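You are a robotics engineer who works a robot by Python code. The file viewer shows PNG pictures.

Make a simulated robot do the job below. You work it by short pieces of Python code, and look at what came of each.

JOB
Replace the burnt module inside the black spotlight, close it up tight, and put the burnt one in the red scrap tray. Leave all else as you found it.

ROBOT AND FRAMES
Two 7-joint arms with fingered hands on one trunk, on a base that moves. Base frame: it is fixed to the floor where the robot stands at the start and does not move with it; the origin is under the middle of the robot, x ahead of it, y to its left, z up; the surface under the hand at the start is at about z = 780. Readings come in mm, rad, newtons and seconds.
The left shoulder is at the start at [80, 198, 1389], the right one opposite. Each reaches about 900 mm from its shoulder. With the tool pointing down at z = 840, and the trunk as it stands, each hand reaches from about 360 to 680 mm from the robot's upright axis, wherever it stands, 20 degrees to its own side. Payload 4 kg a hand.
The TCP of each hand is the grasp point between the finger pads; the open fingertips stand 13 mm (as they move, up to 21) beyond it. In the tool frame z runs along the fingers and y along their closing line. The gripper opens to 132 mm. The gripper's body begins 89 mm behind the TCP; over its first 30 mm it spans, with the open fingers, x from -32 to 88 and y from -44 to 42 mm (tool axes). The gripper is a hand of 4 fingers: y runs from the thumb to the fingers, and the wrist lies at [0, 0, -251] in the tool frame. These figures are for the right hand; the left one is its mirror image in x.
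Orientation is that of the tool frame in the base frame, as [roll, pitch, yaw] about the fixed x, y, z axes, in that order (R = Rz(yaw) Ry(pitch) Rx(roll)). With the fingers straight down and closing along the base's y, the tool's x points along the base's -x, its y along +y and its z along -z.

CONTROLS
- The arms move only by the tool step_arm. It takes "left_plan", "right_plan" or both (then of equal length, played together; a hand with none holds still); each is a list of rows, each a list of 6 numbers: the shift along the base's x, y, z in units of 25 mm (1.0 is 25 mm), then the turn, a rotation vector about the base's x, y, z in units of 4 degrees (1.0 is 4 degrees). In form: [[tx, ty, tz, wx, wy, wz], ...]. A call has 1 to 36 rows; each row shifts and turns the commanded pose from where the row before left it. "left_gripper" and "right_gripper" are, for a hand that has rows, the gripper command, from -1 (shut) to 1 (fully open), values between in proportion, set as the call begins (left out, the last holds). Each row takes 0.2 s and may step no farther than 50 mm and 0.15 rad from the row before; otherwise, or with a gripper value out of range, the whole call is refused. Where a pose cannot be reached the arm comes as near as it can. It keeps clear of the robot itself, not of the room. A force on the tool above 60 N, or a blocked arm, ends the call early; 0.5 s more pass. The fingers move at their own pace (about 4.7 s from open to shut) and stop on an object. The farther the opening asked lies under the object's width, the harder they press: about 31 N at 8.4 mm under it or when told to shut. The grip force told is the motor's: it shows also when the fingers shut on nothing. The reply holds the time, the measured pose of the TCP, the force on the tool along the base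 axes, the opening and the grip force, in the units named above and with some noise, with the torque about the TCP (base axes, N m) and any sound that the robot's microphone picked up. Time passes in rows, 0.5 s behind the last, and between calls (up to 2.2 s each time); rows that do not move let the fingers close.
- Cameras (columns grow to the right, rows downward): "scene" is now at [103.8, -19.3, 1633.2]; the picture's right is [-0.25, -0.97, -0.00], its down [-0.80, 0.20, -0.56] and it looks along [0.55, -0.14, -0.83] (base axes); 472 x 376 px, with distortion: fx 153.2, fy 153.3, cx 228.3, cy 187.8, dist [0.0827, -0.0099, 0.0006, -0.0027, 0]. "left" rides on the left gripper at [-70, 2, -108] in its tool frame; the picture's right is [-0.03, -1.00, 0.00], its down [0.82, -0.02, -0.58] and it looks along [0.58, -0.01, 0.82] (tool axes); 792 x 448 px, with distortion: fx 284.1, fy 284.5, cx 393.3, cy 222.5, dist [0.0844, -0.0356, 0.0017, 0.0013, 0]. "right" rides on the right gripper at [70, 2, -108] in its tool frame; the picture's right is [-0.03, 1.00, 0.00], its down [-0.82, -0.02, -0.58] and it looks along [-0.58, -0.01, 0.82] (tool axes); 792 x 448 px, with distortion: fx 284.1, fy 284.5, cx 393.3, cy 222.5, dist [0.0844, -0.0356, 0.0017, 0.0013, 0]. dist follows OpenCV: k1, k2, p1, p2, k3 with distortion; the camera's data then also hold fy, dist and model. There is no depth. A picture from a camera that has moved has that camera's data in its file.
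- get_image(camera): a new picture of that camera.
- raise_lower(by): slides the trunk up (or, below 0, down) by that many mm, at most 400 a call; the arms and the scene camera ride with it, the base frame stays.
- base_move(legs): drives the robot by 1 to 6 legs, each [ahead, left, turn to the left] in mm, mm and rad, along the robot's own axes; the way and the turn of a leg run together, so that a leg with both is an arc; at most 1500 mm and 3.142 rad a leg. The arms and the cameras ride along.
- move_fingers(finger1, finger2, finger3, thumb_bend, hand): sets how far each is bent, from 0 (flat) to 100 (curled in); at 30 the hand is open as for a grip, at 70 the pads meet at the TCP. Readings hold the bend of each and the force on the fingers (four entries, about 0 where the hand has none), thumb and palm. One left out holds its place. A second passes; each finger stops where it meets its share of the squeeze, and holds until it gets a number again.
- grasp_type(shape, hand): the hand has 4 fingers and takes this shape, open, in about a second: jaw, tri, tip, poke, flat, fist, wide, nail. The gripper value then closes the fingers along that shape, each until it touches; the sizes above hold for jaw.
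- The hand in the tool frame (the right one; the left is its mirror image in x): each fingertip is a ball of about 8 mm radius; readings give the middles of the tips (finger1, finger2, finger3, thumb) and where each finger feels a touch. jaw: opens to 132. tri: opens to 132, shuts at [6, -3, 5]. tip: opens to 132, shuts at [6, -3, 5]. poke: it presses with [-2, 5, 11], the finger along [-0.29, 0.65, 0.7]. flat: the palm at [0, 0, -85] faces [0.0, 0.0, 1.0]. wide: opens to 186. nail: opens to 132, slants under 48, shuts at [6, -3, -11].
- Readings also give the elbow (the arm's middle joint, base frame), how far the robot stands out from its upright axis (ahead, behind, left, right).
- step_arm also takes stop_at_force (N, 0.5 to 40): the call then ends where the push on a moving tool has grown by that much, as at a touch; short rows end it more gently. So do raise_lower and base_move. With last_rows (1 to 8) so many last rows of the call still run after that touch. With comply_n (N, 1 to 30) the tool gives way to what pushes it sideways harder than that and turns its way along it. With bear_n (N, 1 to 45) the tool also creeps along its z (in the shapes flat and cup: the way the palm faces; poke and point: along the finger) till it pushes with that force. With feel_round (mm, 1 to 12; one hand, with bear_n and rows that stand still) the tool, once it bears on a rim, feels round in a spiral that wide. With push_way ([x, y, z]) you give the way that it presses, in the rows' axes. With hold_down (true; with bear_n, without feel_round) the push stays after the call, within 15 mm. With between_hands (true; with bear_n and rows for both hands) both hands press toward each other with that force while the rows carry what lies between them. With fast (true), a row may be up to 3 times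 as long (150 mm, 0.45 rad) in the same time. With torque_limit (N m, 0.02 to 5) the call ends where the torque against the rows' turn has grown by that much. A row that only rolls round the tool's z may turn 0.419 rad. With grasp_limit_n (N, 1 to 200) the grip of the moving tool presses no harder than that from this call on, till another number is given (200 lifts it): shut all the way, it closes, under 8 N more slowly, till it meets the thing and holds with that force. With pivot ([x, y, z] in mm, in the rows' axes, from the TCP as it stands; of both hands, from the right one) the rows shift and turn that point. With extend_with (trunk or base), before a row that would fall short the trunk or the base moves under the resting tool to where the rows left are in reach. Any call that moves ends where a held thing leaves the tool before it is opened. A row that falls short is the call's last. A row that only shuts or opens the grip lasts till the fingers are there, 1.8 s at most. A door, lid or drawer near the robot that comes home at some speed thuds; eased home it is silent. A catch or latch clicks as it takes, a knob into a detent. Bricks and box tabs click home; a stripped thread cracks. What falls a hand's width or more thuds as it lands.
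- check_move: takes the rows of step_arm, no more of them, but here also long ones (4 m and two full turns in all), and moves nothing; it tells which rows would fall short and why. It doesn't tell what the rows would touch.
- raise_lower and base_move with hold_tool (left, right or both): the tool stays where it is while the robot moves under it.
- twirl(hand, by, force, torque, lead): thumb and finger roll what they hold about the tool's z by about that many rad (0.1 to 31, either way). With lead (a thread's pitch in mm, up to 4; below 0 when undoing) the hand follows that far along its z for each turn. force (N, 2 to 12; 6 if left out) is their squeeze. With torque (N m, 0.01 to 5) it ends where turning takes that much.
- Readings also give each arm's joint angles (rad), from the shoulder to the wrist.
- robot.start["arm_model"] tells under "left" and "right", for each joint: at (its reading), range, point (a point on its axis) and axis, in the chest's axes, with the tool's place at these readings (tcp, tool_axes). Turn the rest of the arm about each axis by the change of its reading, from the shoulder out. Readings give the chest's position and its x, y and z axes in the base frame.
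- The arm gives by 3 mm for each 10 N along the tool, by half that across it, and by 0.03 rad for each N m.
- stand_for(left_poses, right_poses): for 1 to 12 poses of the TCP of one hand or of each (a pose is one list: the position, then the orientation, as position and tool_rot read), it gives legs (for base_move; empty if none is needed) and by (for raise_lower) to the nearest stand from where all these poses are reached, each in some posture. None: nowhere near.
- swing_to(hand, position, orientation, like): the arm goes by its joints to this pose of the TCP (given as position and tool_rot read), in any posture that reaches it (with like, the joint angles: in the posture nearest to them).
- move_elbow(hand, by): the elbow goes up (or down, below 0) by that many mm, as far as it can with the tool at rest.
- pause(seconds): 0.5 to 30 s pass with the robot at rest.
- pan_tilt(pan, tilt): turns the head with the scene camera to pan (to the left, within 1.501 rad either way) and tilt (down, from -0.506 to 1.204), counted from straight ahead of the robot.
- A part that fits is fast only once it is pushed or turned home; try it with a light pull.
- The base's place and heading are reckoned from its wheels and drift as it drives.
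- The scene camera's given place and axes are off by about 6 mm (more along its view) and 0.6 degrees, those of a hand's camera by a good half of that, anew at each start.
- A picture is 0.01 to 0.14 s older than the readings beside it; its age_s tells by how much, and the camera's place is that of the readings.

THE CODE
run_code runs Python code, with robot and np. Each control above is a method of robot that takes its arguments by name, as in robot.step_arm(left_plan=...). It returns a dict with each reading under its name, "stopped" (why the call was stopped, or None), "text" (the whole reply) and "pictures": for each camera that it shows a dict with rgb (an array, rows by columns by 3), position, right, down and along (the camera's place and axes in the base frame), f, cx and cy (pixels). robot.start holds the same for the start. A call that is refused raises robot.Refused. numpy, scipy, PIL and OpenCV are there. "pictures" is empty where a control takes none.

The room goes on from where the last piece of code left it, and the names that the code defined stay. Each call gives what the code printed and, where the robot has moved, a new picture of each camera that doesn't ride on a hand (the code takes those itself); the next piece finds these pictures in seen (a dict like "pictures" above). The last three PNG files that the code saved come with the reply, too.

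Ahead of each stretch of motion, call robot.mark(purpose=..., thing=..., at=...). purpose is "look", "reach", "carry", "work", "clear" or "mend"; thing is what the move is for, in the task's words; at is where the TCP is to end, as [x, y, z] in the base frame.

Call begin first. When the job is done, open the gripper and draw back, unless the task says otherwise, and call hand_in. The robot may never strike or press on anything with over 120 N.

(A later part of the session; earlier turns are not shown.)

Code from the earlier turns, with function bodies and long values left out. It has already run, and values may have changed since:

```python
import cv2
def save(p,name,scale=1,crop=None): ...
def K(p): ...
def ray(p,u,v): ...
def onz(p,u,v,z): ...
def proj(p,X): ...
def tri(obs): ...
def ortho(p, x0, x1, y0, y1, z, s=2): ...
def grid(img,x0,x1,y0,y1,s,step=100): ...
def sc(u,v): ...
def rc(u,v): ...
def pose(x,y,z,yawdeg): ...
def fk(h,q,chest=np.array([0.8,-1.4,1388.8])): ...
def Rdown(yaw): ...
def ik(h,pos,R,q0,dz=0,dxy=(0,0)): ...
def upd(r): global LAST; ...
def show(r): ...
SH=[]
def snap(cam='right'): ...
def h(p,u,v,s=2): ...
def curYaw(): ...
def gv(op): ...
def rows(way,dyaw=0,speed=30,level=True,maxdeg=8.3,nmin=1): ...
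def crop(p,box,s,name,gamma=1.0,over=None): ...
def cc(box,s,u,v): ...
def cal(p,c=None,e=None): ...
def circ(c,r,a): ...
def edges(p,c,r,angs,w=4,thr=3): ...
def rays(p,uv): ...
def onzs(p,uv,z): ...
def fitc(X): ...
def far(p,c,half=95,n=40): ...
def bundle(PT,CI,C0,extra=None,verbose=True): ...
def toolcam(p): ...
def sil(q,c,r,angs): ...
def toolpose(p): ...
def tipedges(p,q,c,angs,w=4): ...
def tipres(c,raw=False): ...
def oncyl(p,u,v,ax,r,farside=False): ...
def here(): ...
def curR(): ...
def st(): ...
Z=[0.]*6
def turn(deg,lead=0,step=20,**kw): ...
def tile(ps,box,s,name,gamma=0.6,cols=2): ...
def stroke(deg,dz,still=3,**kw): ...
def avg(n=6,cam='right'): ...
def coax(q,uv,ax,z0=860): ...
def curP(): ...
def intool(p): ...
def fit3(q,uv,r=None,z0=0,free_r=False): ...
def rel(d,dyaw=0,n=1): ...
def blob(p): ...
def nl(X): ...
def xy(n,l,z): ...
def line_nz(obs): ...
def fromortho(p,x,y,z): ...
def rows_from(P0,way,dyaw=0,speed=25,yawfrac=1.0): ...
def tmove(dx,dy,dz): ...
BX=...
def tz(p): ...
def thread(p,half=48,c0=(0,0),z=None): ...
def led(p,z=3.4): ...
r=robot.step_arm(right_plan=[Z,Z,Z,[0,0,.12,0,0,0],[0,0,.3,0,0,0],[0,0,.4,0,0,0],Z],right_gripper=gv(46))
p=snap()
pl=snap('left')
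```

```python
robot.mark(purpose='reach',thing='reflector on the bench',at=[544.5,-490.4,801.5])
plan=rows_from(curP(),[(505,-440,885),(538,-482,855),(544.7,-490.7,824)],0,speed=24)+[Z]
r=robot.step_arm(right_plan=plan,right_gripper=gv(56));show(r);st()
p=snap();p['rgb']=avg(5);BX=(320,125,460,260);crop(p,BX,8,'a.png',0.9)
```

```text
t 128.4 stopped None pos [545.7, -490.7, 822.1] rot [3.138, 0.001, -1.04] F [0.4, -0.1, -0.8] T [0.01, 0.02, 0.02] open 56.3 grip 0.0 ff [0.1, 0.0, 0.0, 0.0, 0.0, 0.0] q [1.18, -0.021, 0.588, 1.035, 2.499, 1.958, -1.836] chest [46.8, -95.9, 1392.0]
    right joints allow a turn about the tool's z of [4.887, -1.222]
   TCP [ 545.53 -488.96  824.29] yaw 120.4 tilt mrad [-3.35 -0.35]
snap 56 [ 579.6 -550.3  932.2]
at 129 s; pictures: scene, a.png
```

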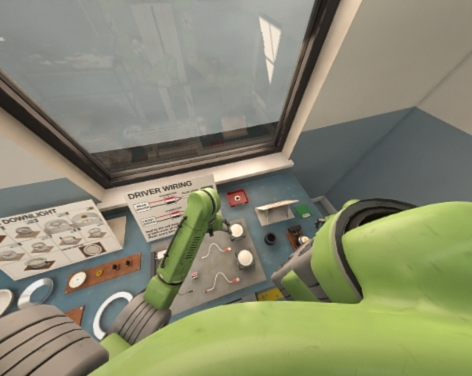

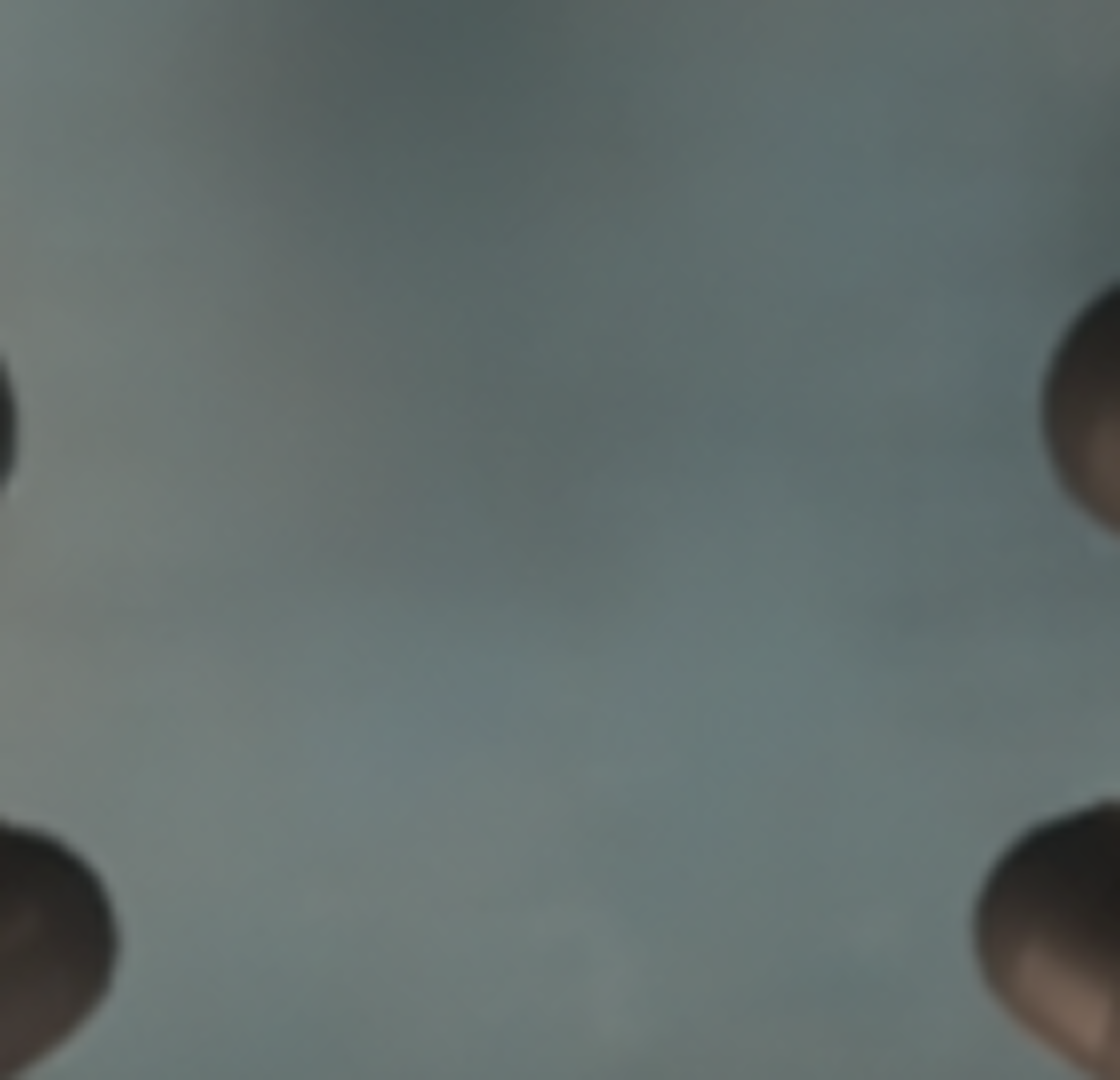

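```python
print(r['text'])
save(p,'a.png',2)
tile([SH[47],SH[48],SH[50],SH[54]],(0,0,792,448),1,'b.png',1.0,2)
```

```text
t: 128.4
left_position: [326.8, 50.9, 1014.5]
left_tool_rot: [3.14, -0.002, -2.627]
left_ft_force: [-0.5, -0.7, -0.8]
left_torque: [0.0, 0.01, -0.01]
left_opening: 131.8
left_finger_force: 0.1
left_shape: jaw
left_bend: [30.0, 30.0, 30.0, 30.0]
left_finger forces: [0.0, 0.1, 0.0, 0.0, 0.1, 0.0]
left_fingertips: [[-18.5, 73.8, 5.9], [18.3, 74.5, 4.5], [17.3, -72.9, 5.3], [-17.9, -73.9, 4.8]]
left_joint angles: [-0.719, -0.7, 1.398, 1.349, 1.89, 2.813, -2.103]
left_elbow: [43.0, 108.6, 1158.3]
right_position: [545.7, -490.7, 822.1]
right_tool_rot: [3.138, 0.001, -1.04]
right_ft_force: [0.4, -0.1, -0.8]
right_torque: [0.01, 0.02, 0.02]
right_opening: 56.3
right_finger_force: 0.0
right_shape: jaw
right_bend: [53.0, 54.0, 54.0, 53.0]
right_finger forces: [0.1, 0.0, 0.0, 0.0, 0.0, 0.0]
right_fingertips: [[17.9, 35.9, 4.7], [-18.1, 34.7, 4.9], [-17.9, -34.5, 4.9], [19.8, -36.0, 4.7]]
right_joint angles: [1.18, -0.021, 0.588, 1.035, 2.499, 1.958, -1.836]
right_elbow: [305.3, -299.4, 1103.8]
right joints allow a turn about the tool's z of: [4.887, -1.222]
trunk travel left (down, up): [-802.0, 38.0]
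robot x, y, heading: [45.9, -94.8, 0.51]
stands out: [413.0, 275.0, 351.0, 685.0]
chest position: [46.8, -95.9, 1392.0]
chest axes: [[0.8709, 0.4915, -0.0009], [-0.4915, 0.8709, 0.0012], [0.0014, -0.0006, 1.0]]
head pan, tilt: [-0.248, 0.972]
at 129 s; pictures: a.png, b.png
```

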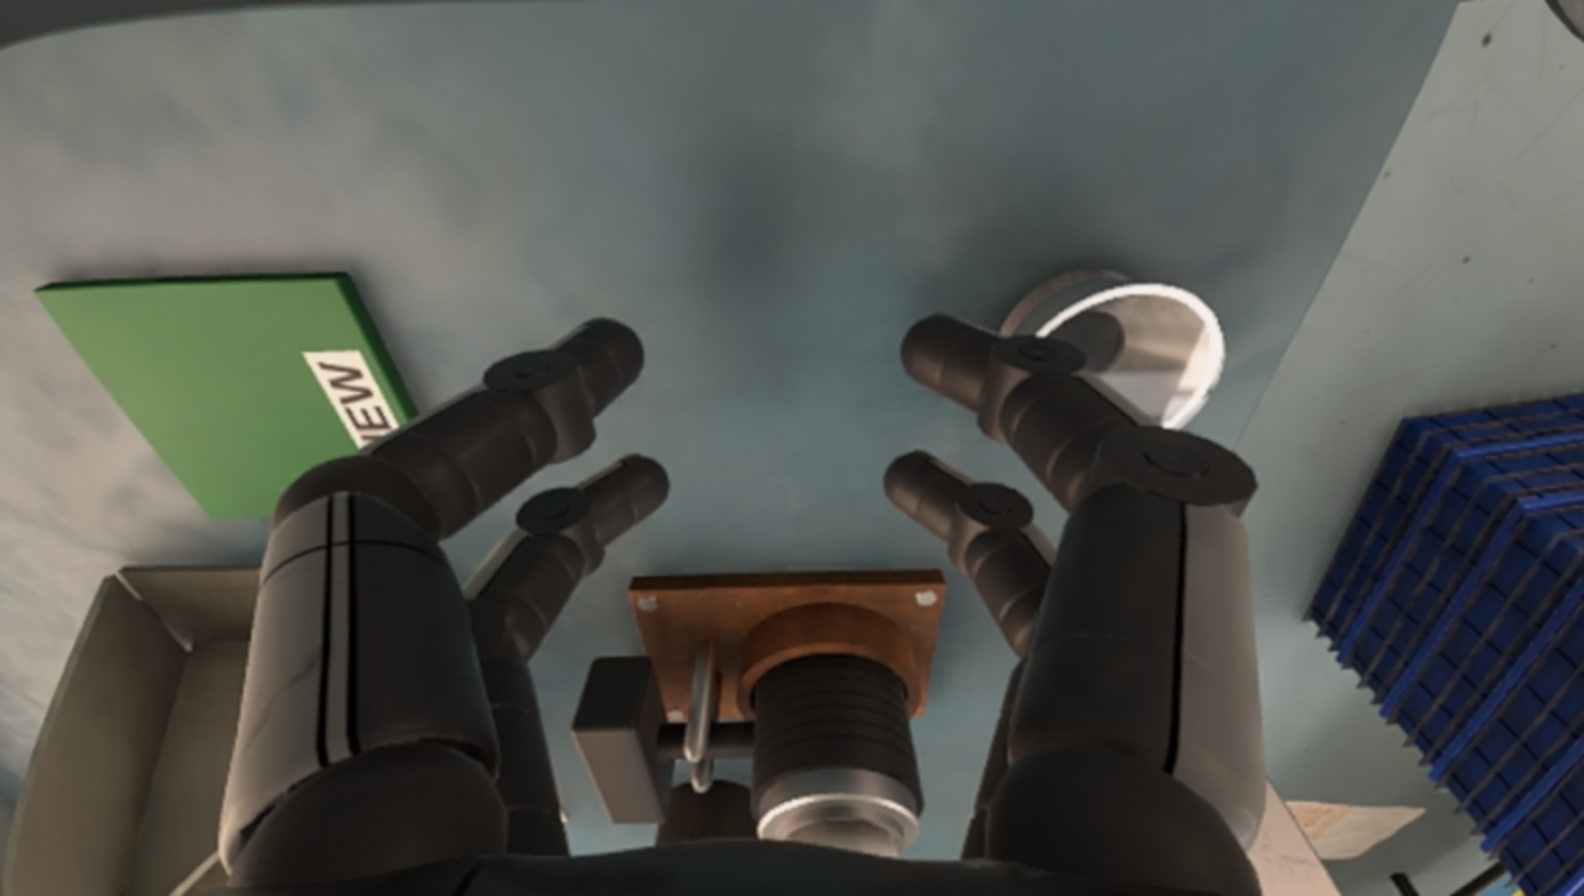

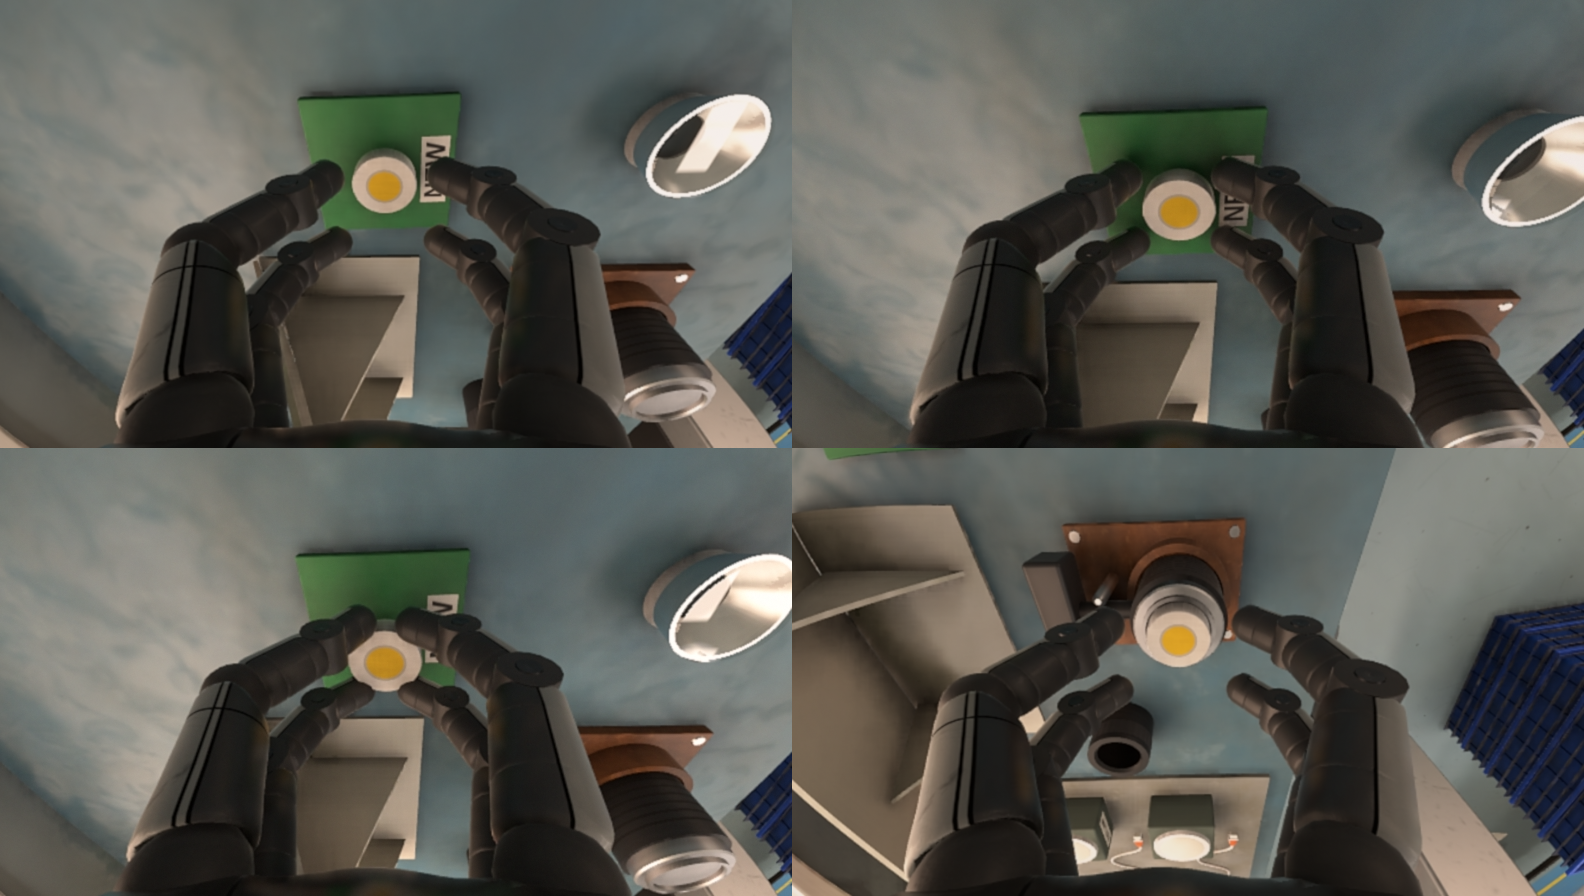

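```python
def rim(i,pts,s=2):
    q=cal(SH[i]);uv=[((u+.5)/s-.5,(v+.5)/s-.5) for u,v in pts];v=fitc(onzs(q,uv,804));return SH[i]['last']['t'],v,nl(np.r_[v[:2],0])
print(34,rim(34,[(513,275),(649,275),(581,335),(581,218)],1.5))
print(35,rim(35,[(769,568),(869,566),(820,603),(820,534)]))
print(47,rim(47,[(1292,345),(1542,240),(1350,395),(1485,188),(1450,362),(1370,237)]))
print(48,rim(48,[(1481-792,203),(1510-792,226),(1570-792,202),(1520-792,145),(1575-792,117)],1))
print(50,rim(50,[(669,638-448),(700,661-448),(760,634-448),(710,580-448),(770,555-448)],1))
print(56,rim(56,[(1040,333),(1145,283),(1224,345),(1190,415),(1090,296),(1200,297)]))
p2=snap();print(np.abs(p2['rgb'].astype(int)-p['rgb'])[130:220,490:620].mean())
crop(p,(470,110,640,240),7,'a.png',0.9)
for i in (36,37,38,39,40,42): pass
tile([SH[i] for i in (35,36,38,40,42,35)],(340,230,480,330),3,'b.png',1.0,3)
```

```text
34 (81.4, array([ 545.65, -491.71,   24.77]), array([ 218.72, -701.2 ,    0.  ]))
35 (83.7, array([ 544.38, -490.49,   24.34]), array([ 218.24, -699.5 ,    0.  ]))
47 (112.4, array([ 542.83, -489.43,   24.66]), array([ 217.45, -697.8 ,    0.  ]))
48 (113.4, array([ 544.96, -489.96,   23.32]), array([ 219.01, -699.34,    0.  ]))
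50 (116.9, array([ 542.69, -489.1 ,   23.53]), array([ 217.49, -697.44,    0.  ]))
56 (128.4, array([ 472.42, -532.27,   25.17]), array([ 135.04, -698.76,    0.  ]))
snap 57 [ 579.6 -550.3  932.2]
8.186837606837607
at 129 s; pictures: a.png, b.png
```

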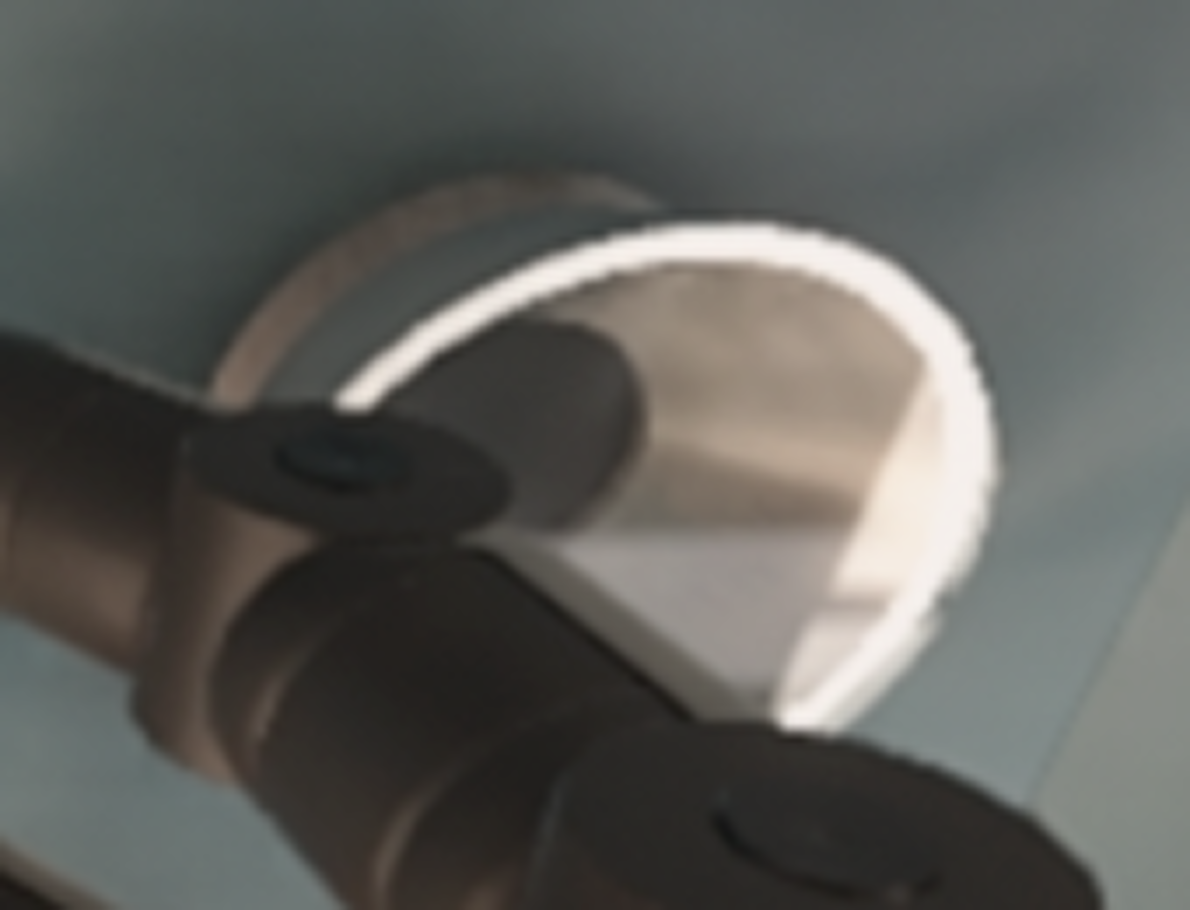

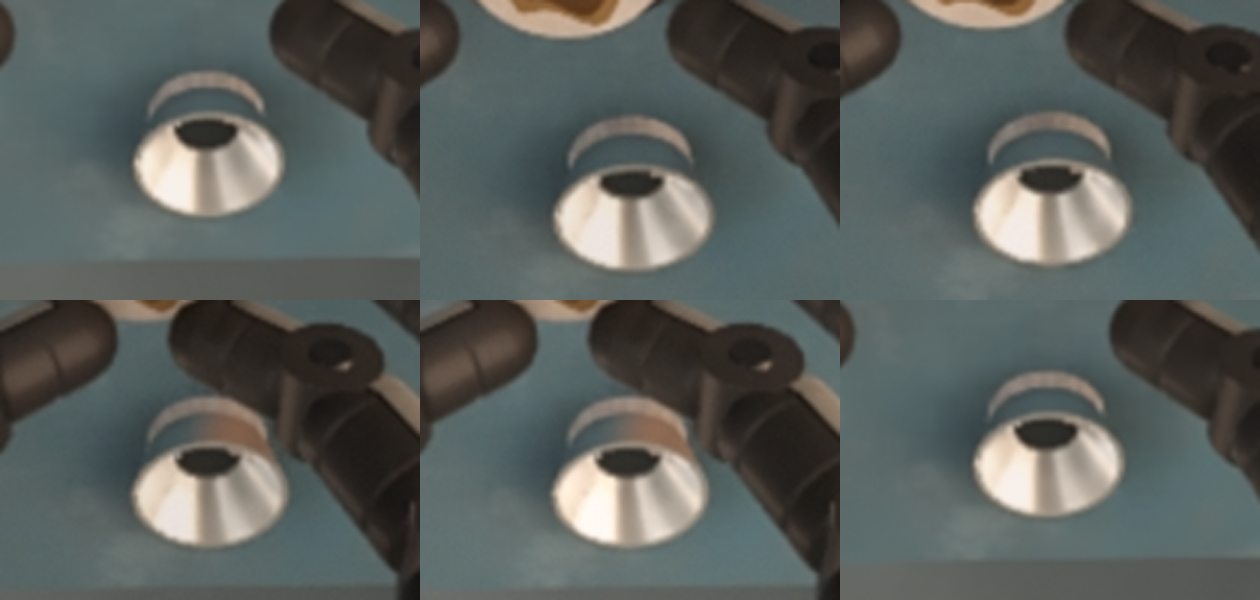

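```python
p3=snap()
a=cv2.cvtColor(SH[56]['rgb'][125:168,495:620],cv2.COLOR_RGB2GRAY).astype(np.float32);b_=cv2.cvtColor(p3['rgb'][125:168,495:620],cv2.COLOR_RGB2GRAY).astype(np.float32)
sh_=cv2.phaseCorrelate(a,b_);print(sh_)
if np.hypot(*sh_[0])<1.5:
    robot.mark(purpose='reach',thing='reflector on the bench (at its new place)',at=[472.4,-532.3,801.5])
    plan=rows_from(curP(),[(522,-503.6,832),(492,-521,832),(472.4,-532.3,824)],0,speed=19)+[Z]
    r=robot.step_arm(right_plan=plan);show(r);st()
    p=snap();p['rgb']=avg(5);BX=(320,125,460,260);crop(p,BX,8,'a.png',0.9);save(p,'b.png',1.5)
```

```text
snap 58 [ 579.6 -550.3  932.2]
((0.4784357008011284, 0.55667830828585), 0.9823278311835395)
t 130.1 stopped None pos [471.9, -532.8, 825.6] rot [3.14, 0.001, -1.04] F [0.4, -0.8, 0.4] T [-0.01, 0.03, 0.01] open 56.3 grip 0.1 ff [0.0, 0.0, 0.0, 0.1, 0.0, 0.0] q [1.379, -0.131, 0.649, 1.101, 2.487, 1.983, -2.047] chest [46.8, -96.1, 1392.0]
    right joints allow a turn about the tool's z of [5.061, -1.047]
   TCP [ 469.69 -532.37  826.46] yaw 120.5 tilt mrad [-2.45  1.21]
snap 59 [ 503.8 -593.8  934.3]
at 130 s; pictures: scene, a.png, b.png
```

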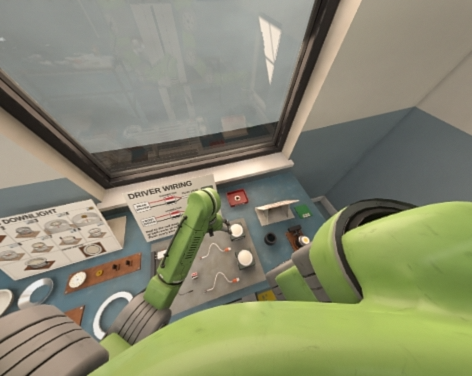

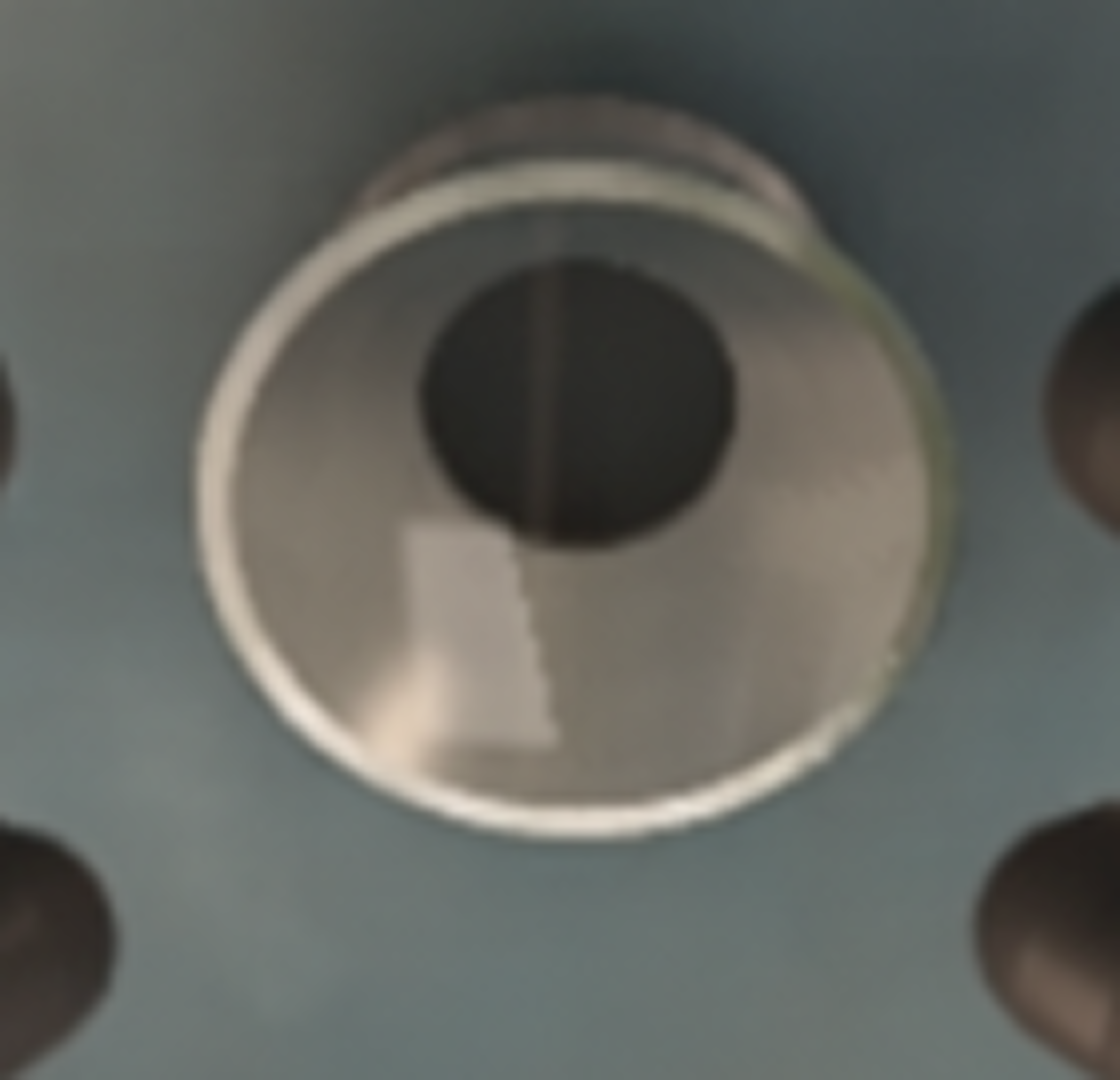

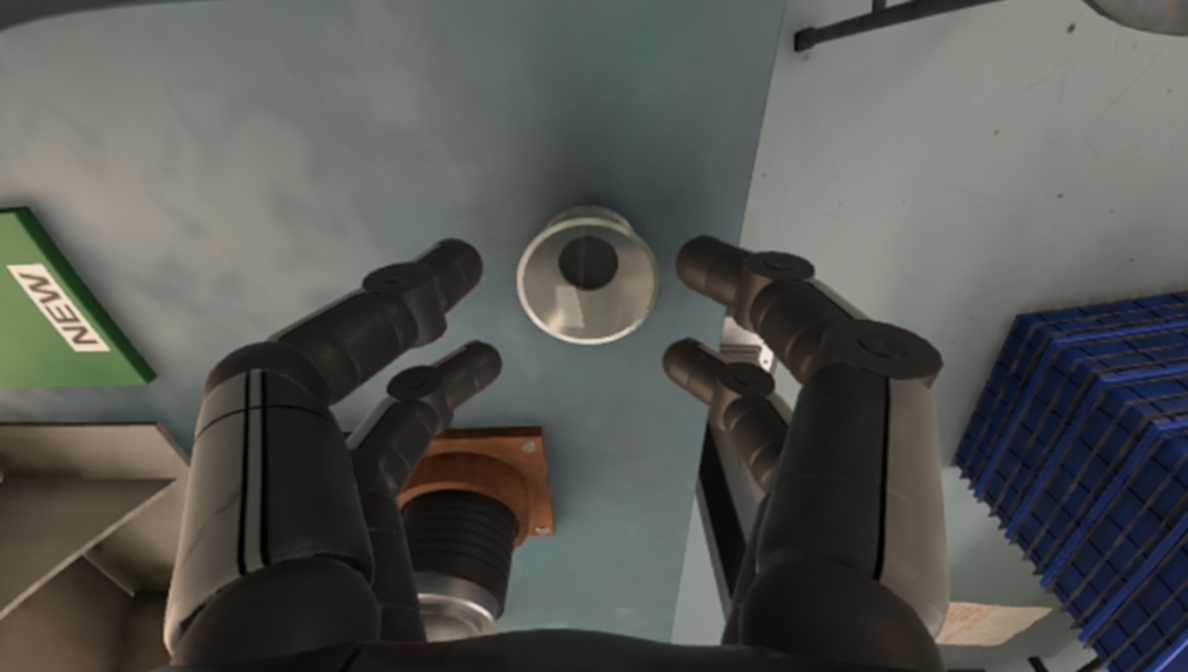

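```python
def hole(p,z):
    q=intool(p);c0=[0,0]
    for w in (8,3):
        e=edges(q,[c0[0],c0[1],z],11,np.radians(np.linspace(40,320,50)),w=w);v=fitc(onzs(q,e,z));c0=v[:2]
    return v
q=intool(p);z=tz(p)-804.2
uv=[cc(BX,8,*x) for x in [(195,500),(957,510),(575,841),(575,158),(290,725),(850,745)]]
v=fitc(onzs(q,uv,z));vh=hole(p,z+18);print(z,v,vh)
r=robot.step_arm(right_plan=rel(tmove(v[0]-0.2,v[1]-0.2,801.8-tz(p)),n=3)+[Z]);show(r);st()
p=snap();BX=(310,125,470,285);crop(p,BX,6,'a.png',0.9);print(hole(p,tz(p)-786.2),tz(p),'ref',hole(SH[29],15.5),hole(SH[31],15.5))
```

```text
21.378888611161074 [ 1.3   2.59 24.88] [ 1.35  2.52 11.32]
t 131.1 stopped None pos [470.0, -533.9, 801.7] rot [3.138, 0.003, -1.043] F [-0.7, 0.1, 0.2] T [0.03, -0.01, 0.02] open 56.3 grip 0.1 ff [0.1, 0.0, 0.0, 0.0, 0.0, 0.0] q [1.384, -0.093, 0.585, 1.061, 2.534, 1.89, -2.005] chest [46.7, -96.1, 1392.0]
    right joints allow a turn about the tool's z of [5.061, -1.047]
   TCP [ 470.12 -534.15  801.57] yaw 120.4 tilt mrad [-3.25  2.63]
snap 60 [ 504.2 -595.8  909.3]
[ 1.27  0.28 11.15] 801.1858323693973 ref [-0.34  0.56 11.18] [-0.96 -0.29 11.34]
at 131 s; pictures: scene, a.png
```

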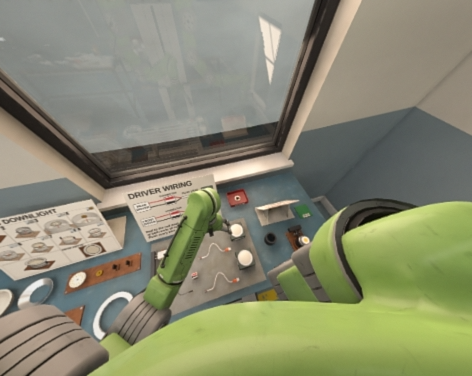

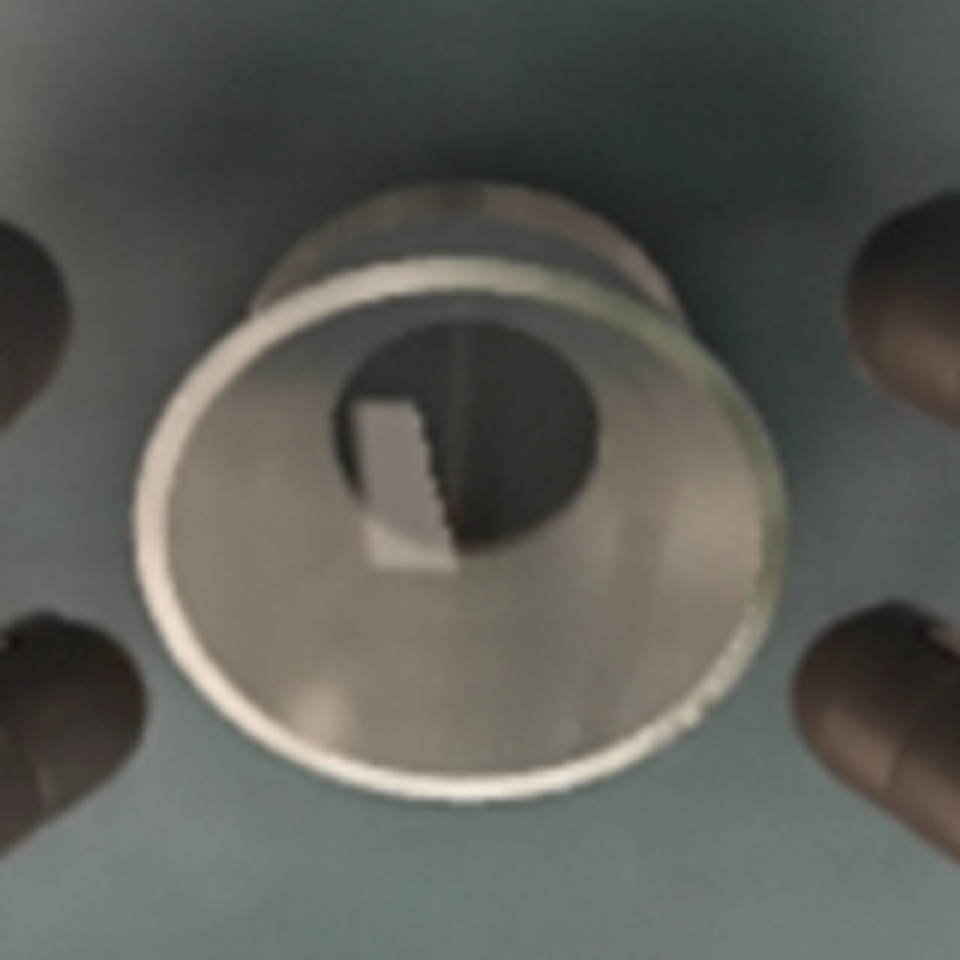

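```python
r=robot.step_arm(right_plan=rel(tmove(1.0,0,0))+[Z]*6,right_gripper=-1,grasp_limit_n=8);show(r);st()
p0=snap();print(hole(p0,15.5))
if len(r.get('right_touch',[]))==4 and min(np.array(r['right_finger forces'])[[0,1,2,4]])>2:
    robot.mark(purpose='carry',thing='reflector, onto the new module',at=[460,-380.6,880])
    plan=rel((0,0,10),n=2)+rows_from(curP()+[0,0,10],[(470,-525,855),(466,-470,897),(459.9,-380.6,896)],0,speed=22)+[Z]
    r=robot.step_arm(right_plan=plan);show(r);st()
    p=snap();p['rgb']=avg(6);BX=(310,105,470,275);crop(p,BX,6,'a.png',0.9);print(hole(p,15.5),thread(p));save(p,'b.png',1.5)
```

```text
t 132.7 stopped None pos [471.3, -534.8, 801.7] rot [3.137, 0.003, -1.042] F [-0.5, -0.2, -0.5] T [0.0, 0.0, -0.02] open 26.6 grip 5.2 ff [5.0, 5.1, 4.5, 0.0, 5.3, 0.1] q [1.386, -0.091, 0.585, 1.061, 2.534, 1.888, -2.005] chest [46.7, -96.1, 1392.0]
    left_mean force [-0.07, 0.01, -0.09]
    right_mean force [-0.09, 0.21, -0.01]
    right_touch [[14.2, 16.5, 3.1], [-14.9, 18.0, 2.9], [-13.5, -17.9, 3.5], [14.8, -15.0, 2.1]]
    right joints allow a turn about the tool's z of [5.061, -1.047]
   TCP [ 470.02 -534.75  801.61] yaw 120.5 tilt mrad [-2.87  1.87]
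snap 61 [ 504.1 -596.3  909.4]
[-2.53  0.73 11.14]
t 136.3 stopped None pos [461.2, -382.4, 896.2] rot [3.137, 0.001, -1.042] F [0.0, 0.8, 0.0] T [-0.01, 0.02, 0.01] open 24.2 grip 6.1 ff [4.7, 5.1, 5.1, 0.0, 5.1, 0.0] q [1.066, -0.609, 0.902, 1.536, 2.288, 2.314, -1.934] chest [46.2, -95.3, 1392.0]
    right_touch [[13.5, 16.7, 3.7], [-15.4, 17.6, 4.3], [-14.0, -17.8, 2.6], [14.3, -15.5, 3.5]]
    right joints allow a turn about the tool's z of [5.061, -1.222]
   TCP [ 458.32 -379.51  897.85] yaw 120.5 tilt mrad [-3.58  0.5 ]
snap 62 [ 492.5 -440.9 1005.7]
[-2.31 -0.57 10.79] (array([-1.27, -0.13]), np.float64(45.18), 0.27, 40)
at 136 s; pictures: scene, a.png, b.png
```

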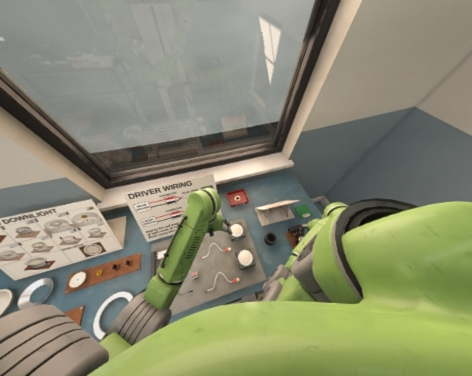

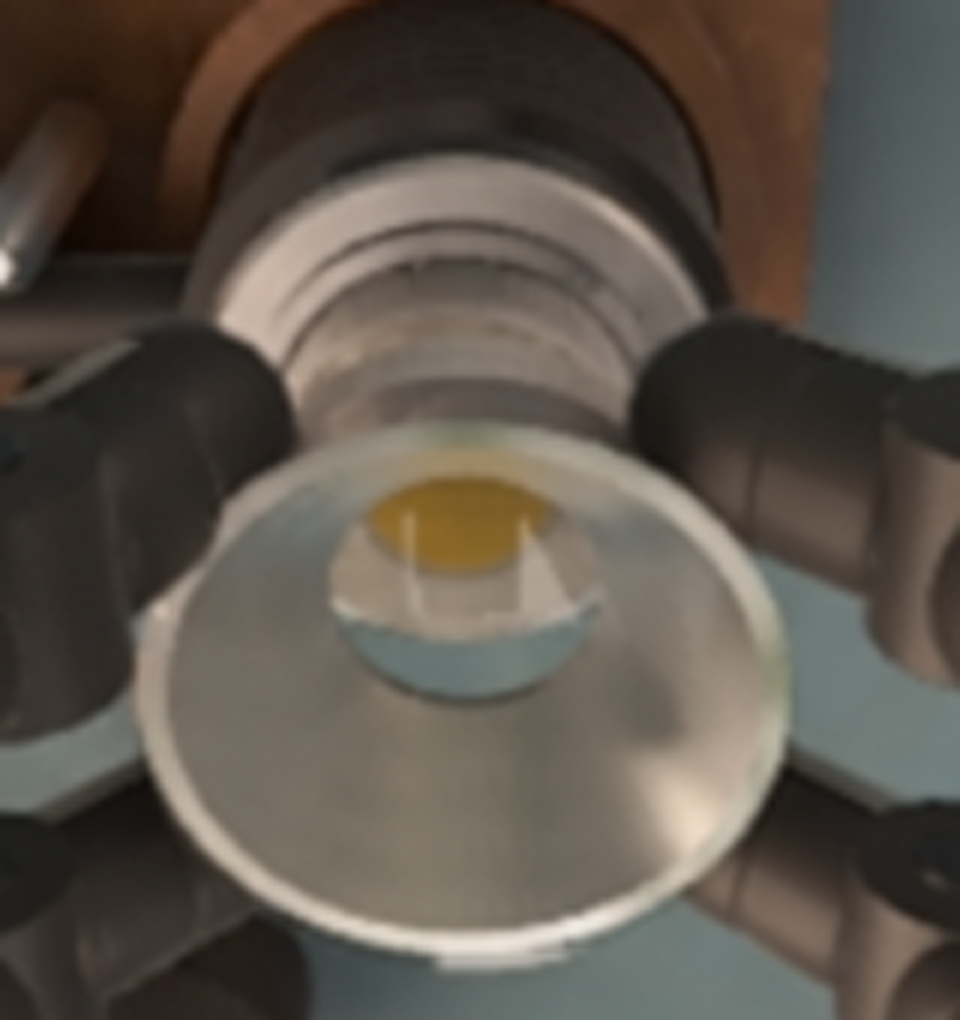

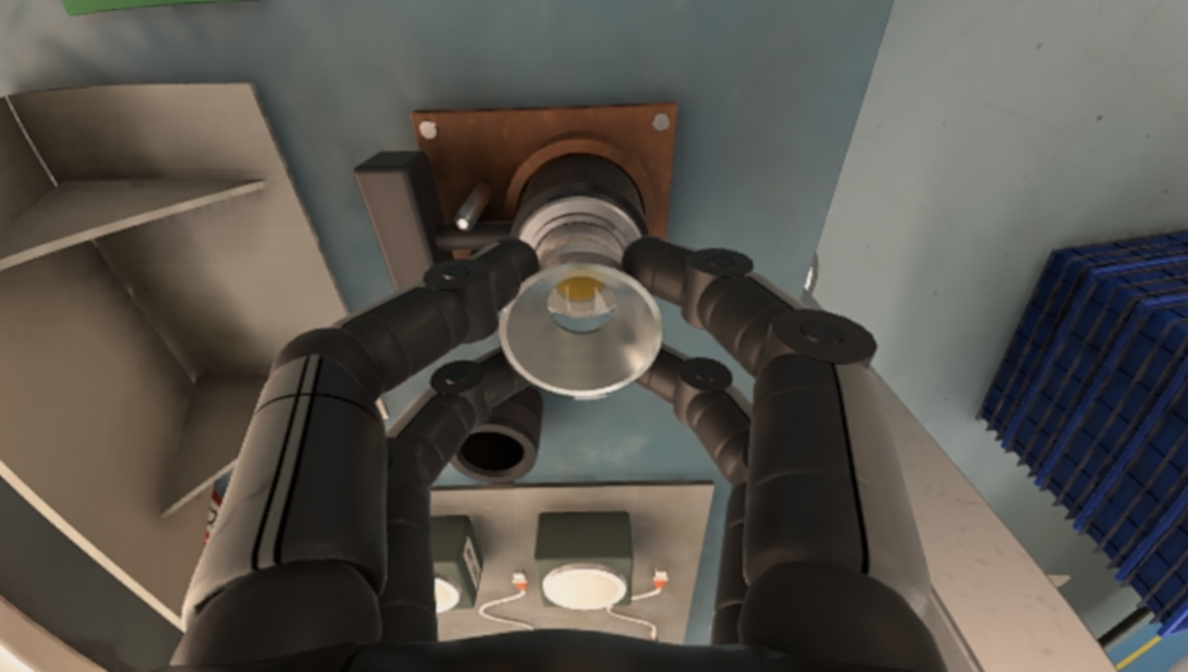

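```python
q=intool(p)
rimuv=[cc(BX,6,*x) for x in [(135,690),(793,690),(465,958),(465,420),(230,870),(700,872),(700,500),(260,478)]]
holeuv=[cc(BX,6,*x) for x in [(329,590),(603,590),(466,704),(466,473),(370,670),(562,672)]]
print('now rim',fit3(q,rimuv,24.6,-4),'hole',fit3(q,holeuv,11.15,13))
for z in (-3,-4,-5,-6): print(z,fitc(onzs(q,rimuv,z)),fitc(onzs(q,holeuv,z+18)))
B=(310,125,470,285)
rimuv0=[cc(B,6,*x) for x in [(134,530),(790,530),(462,802),(462,257),(240,720),(700,712),(690,338),(235,335)]]
holeuv0=[cc(B,6,*x) for x in [(333,435),(601,435),(466,553),(466,319)]]
for z in (-2,-3,-4): print('before',z,fitc(onzs(q,rimuv0,z)),fitc(onzs(q,holeuv0,z+18)))
print(thread(p,40,(-1,0)),thread(p,48,(-2,0)))
tile([SH[60],SH[61],SH[62],SH[31]],(315,135,465,275),4,'a.png',0.9,2)
```

```text
now rim (array([-1.23,  0.47, -3.93]), np.float64(0.19730916792334002)) hole (array([ 0.56,  0.34, 10.74]), np.float64(0.056932982588344))
-3 [-1.9   0.43 24.82] [-2.08  0.18 11.55]
-4 [-1.17  0.47 24.58] [-1.46  0.22 11.45]
-5 [-0.45  0.51 24.35] [-0.84  0.25 11.36]
-6 [ 0.28  0.55 24.11] [-0.22  0.29 11.27]
before -2 [ 0.99  0.34 24.49] [ 0.5   0.33 11.36]
before -3 [ 1.68  0.38 24.26] [ 1.1   0.37 11.27]
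before -4 [ 2.37  0.42 24.03] [ 1.69  0.4  11.18]
(array([-1.17, -0.26]), np.float64(45.18), 0.21, 40) (array([-1.31, -0.12]), np.float64(45.18), 0.25, 40)
at 136 s; pictures: a.png
```

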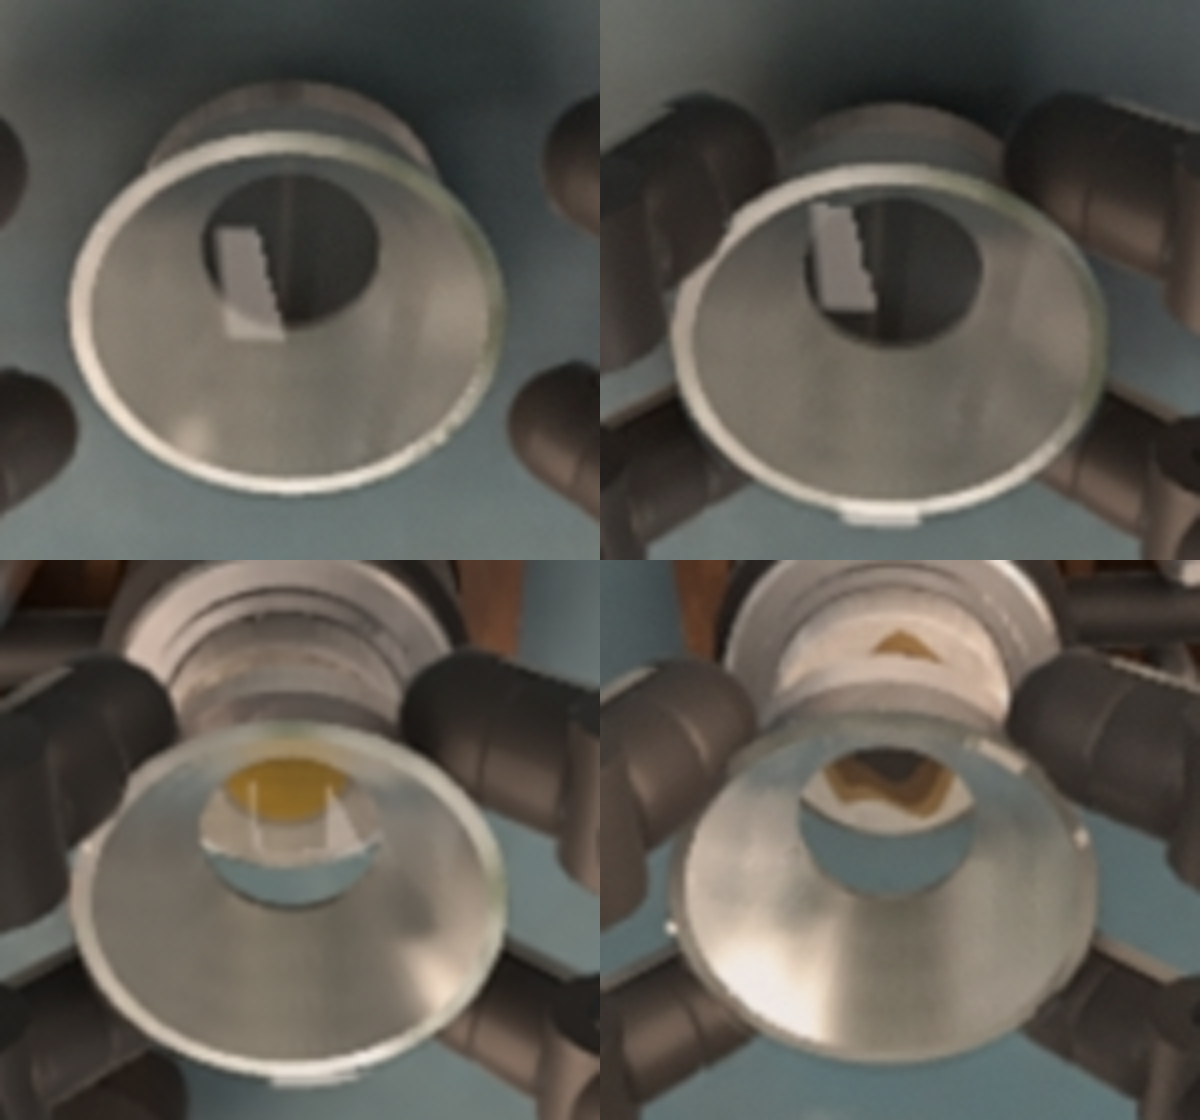

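```python
r=robot.step_arm(right_plan=rel(tmove(-0.8,-0.7,-10),n=2)+[Z,Z]);show(r);st()
p=snap();p['rgb']=avg(6);print(thread(p,45,(-.5,0)),thread(p,35,(-.5,0)),tz(p))
q=intool(p);z=tz(p)-851.4
an=np.radians(np.arange(0,360,4))
t=thread(p,45,(-.5,0))[0]
ov=[(proj(q,circ([t[0],t[1],z],26,an)),(255,0,0)),(proj(q,circ([-.5,.5,-4.9],24.37,an)),(0,255,0)),(proj(q,circ([-.85,.25,13.1],11.3,an)),(0,255,0))]
crop(p,BX,6,'a.png',0.9,ov)
```

```text
t 137.1 stopped None pos [460.7, -379.8, 886.3] rot [3.137, 0.001, -1.042] F [-0.6, -0.4, -0.5] T [0.05, -0.03, 0.02] open 24.2 grip 5.6 ff [4.6, 5.0, 5.1, 0.0, 5.2, 0.1] q [1.061, -0.597, 0.869, 1.534, 2.314, 2.276, -1.904] chest [46.4, -95.4, 1392.0]
    left_mean force [-0.02, 0.38, -0.12]
    right_mean force [-0.08, -0.18, -0.26]
    right_touch [[14.2, 17.0, 4.8], [-15.2, 18.5, 4.5], [-13.9, -17.8, 3.1], [15.2, -16.2, 2.8]]
    right joints allow a turn about the tool's z of [5.061, -1.222]
   TCP [ 459.93 -379.39  887.41] yaw 120.5 tilt mrad [-3.34  1.65]
snap 63 [ 494.1 -440.9  995.2]
(array([-0.73,  0.66]), np.float64(35.01), 0.06, 40) (array([-0.73,  0.72]), np.float64(35.01), 0.07, 40) 886.4074561064447
at 137 s; pictures: scene, a.png
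```

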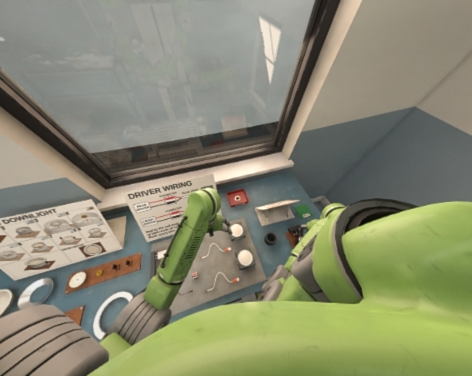

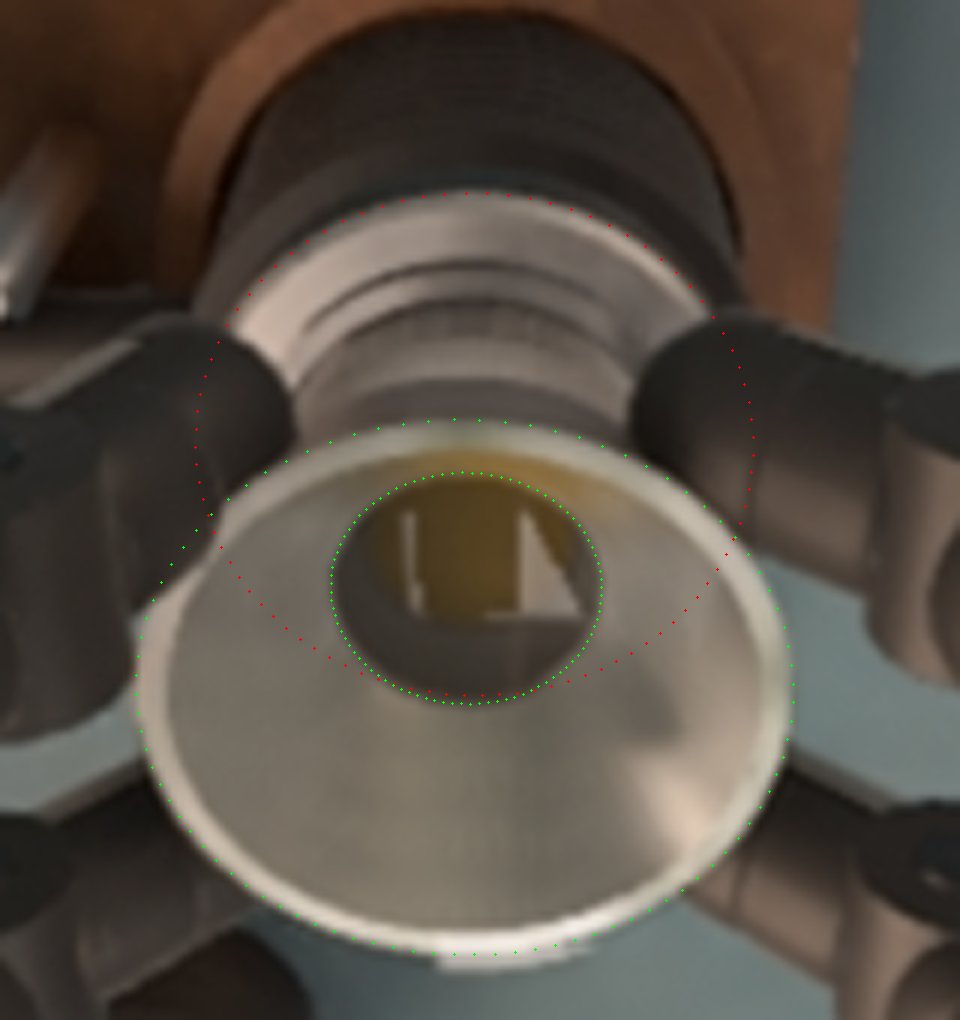

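```python
r=robot.step_arm(right_plan=[[0,0,-1.0/25,0,0,0]]*12,stop_at_force=1.8);show(r);st()
p=snap();p['rgb']=avg(6);print(thread(p,40,(-.5,0)),tz(p));crop(p,BX,6,'a.png',0.9,ov[1:])
```

```text
t 139.8 stopped stopped in row 11 (right hand): the force on the tool changed by as much as was asked; the commanded pose now lies on the row's line, as far along as the tool got pos [460.0, -380.2, 878.3] rot [3.137, 0.003, -1.042] F [0.0, -0.6, -0.2] T [-0.02, 0.03, 0.04] open 25.3 grip 6.9 ff [5.0, 6.9, 4.7, 0.0, 6.6, 0.0] q [1.061, -0.588, 0.843, 1.532, 2.337, 2.243, -1.88] chest [46.4, -95.6, 1392.0]
    right_touch [[14.2, 16.2, 4.0], [-15.2, 17.0, 3.1], [-13.5, -17.7, 2.5], [15.6, -15.2, 2.5]]
    right joints allow a turn about the tool's z of [5.061, -1.222]
    stopped in row 11 (right hand) the force on the tool changed by as much as was asked; the commanded pose now lies on the row's line, as far along as the tool got
   TCP [ 459.08 -378.89  879.11] yaw 120.4 tilt mrad [-5.34  0.4 ]
snap 64 [ 493.4 -440.3  986.9]
(array([0.13, 0.42]), np.float64(26.85), 0.04, 40) 878.2532463949697
at 140 s; pictures: scene, a.png
```

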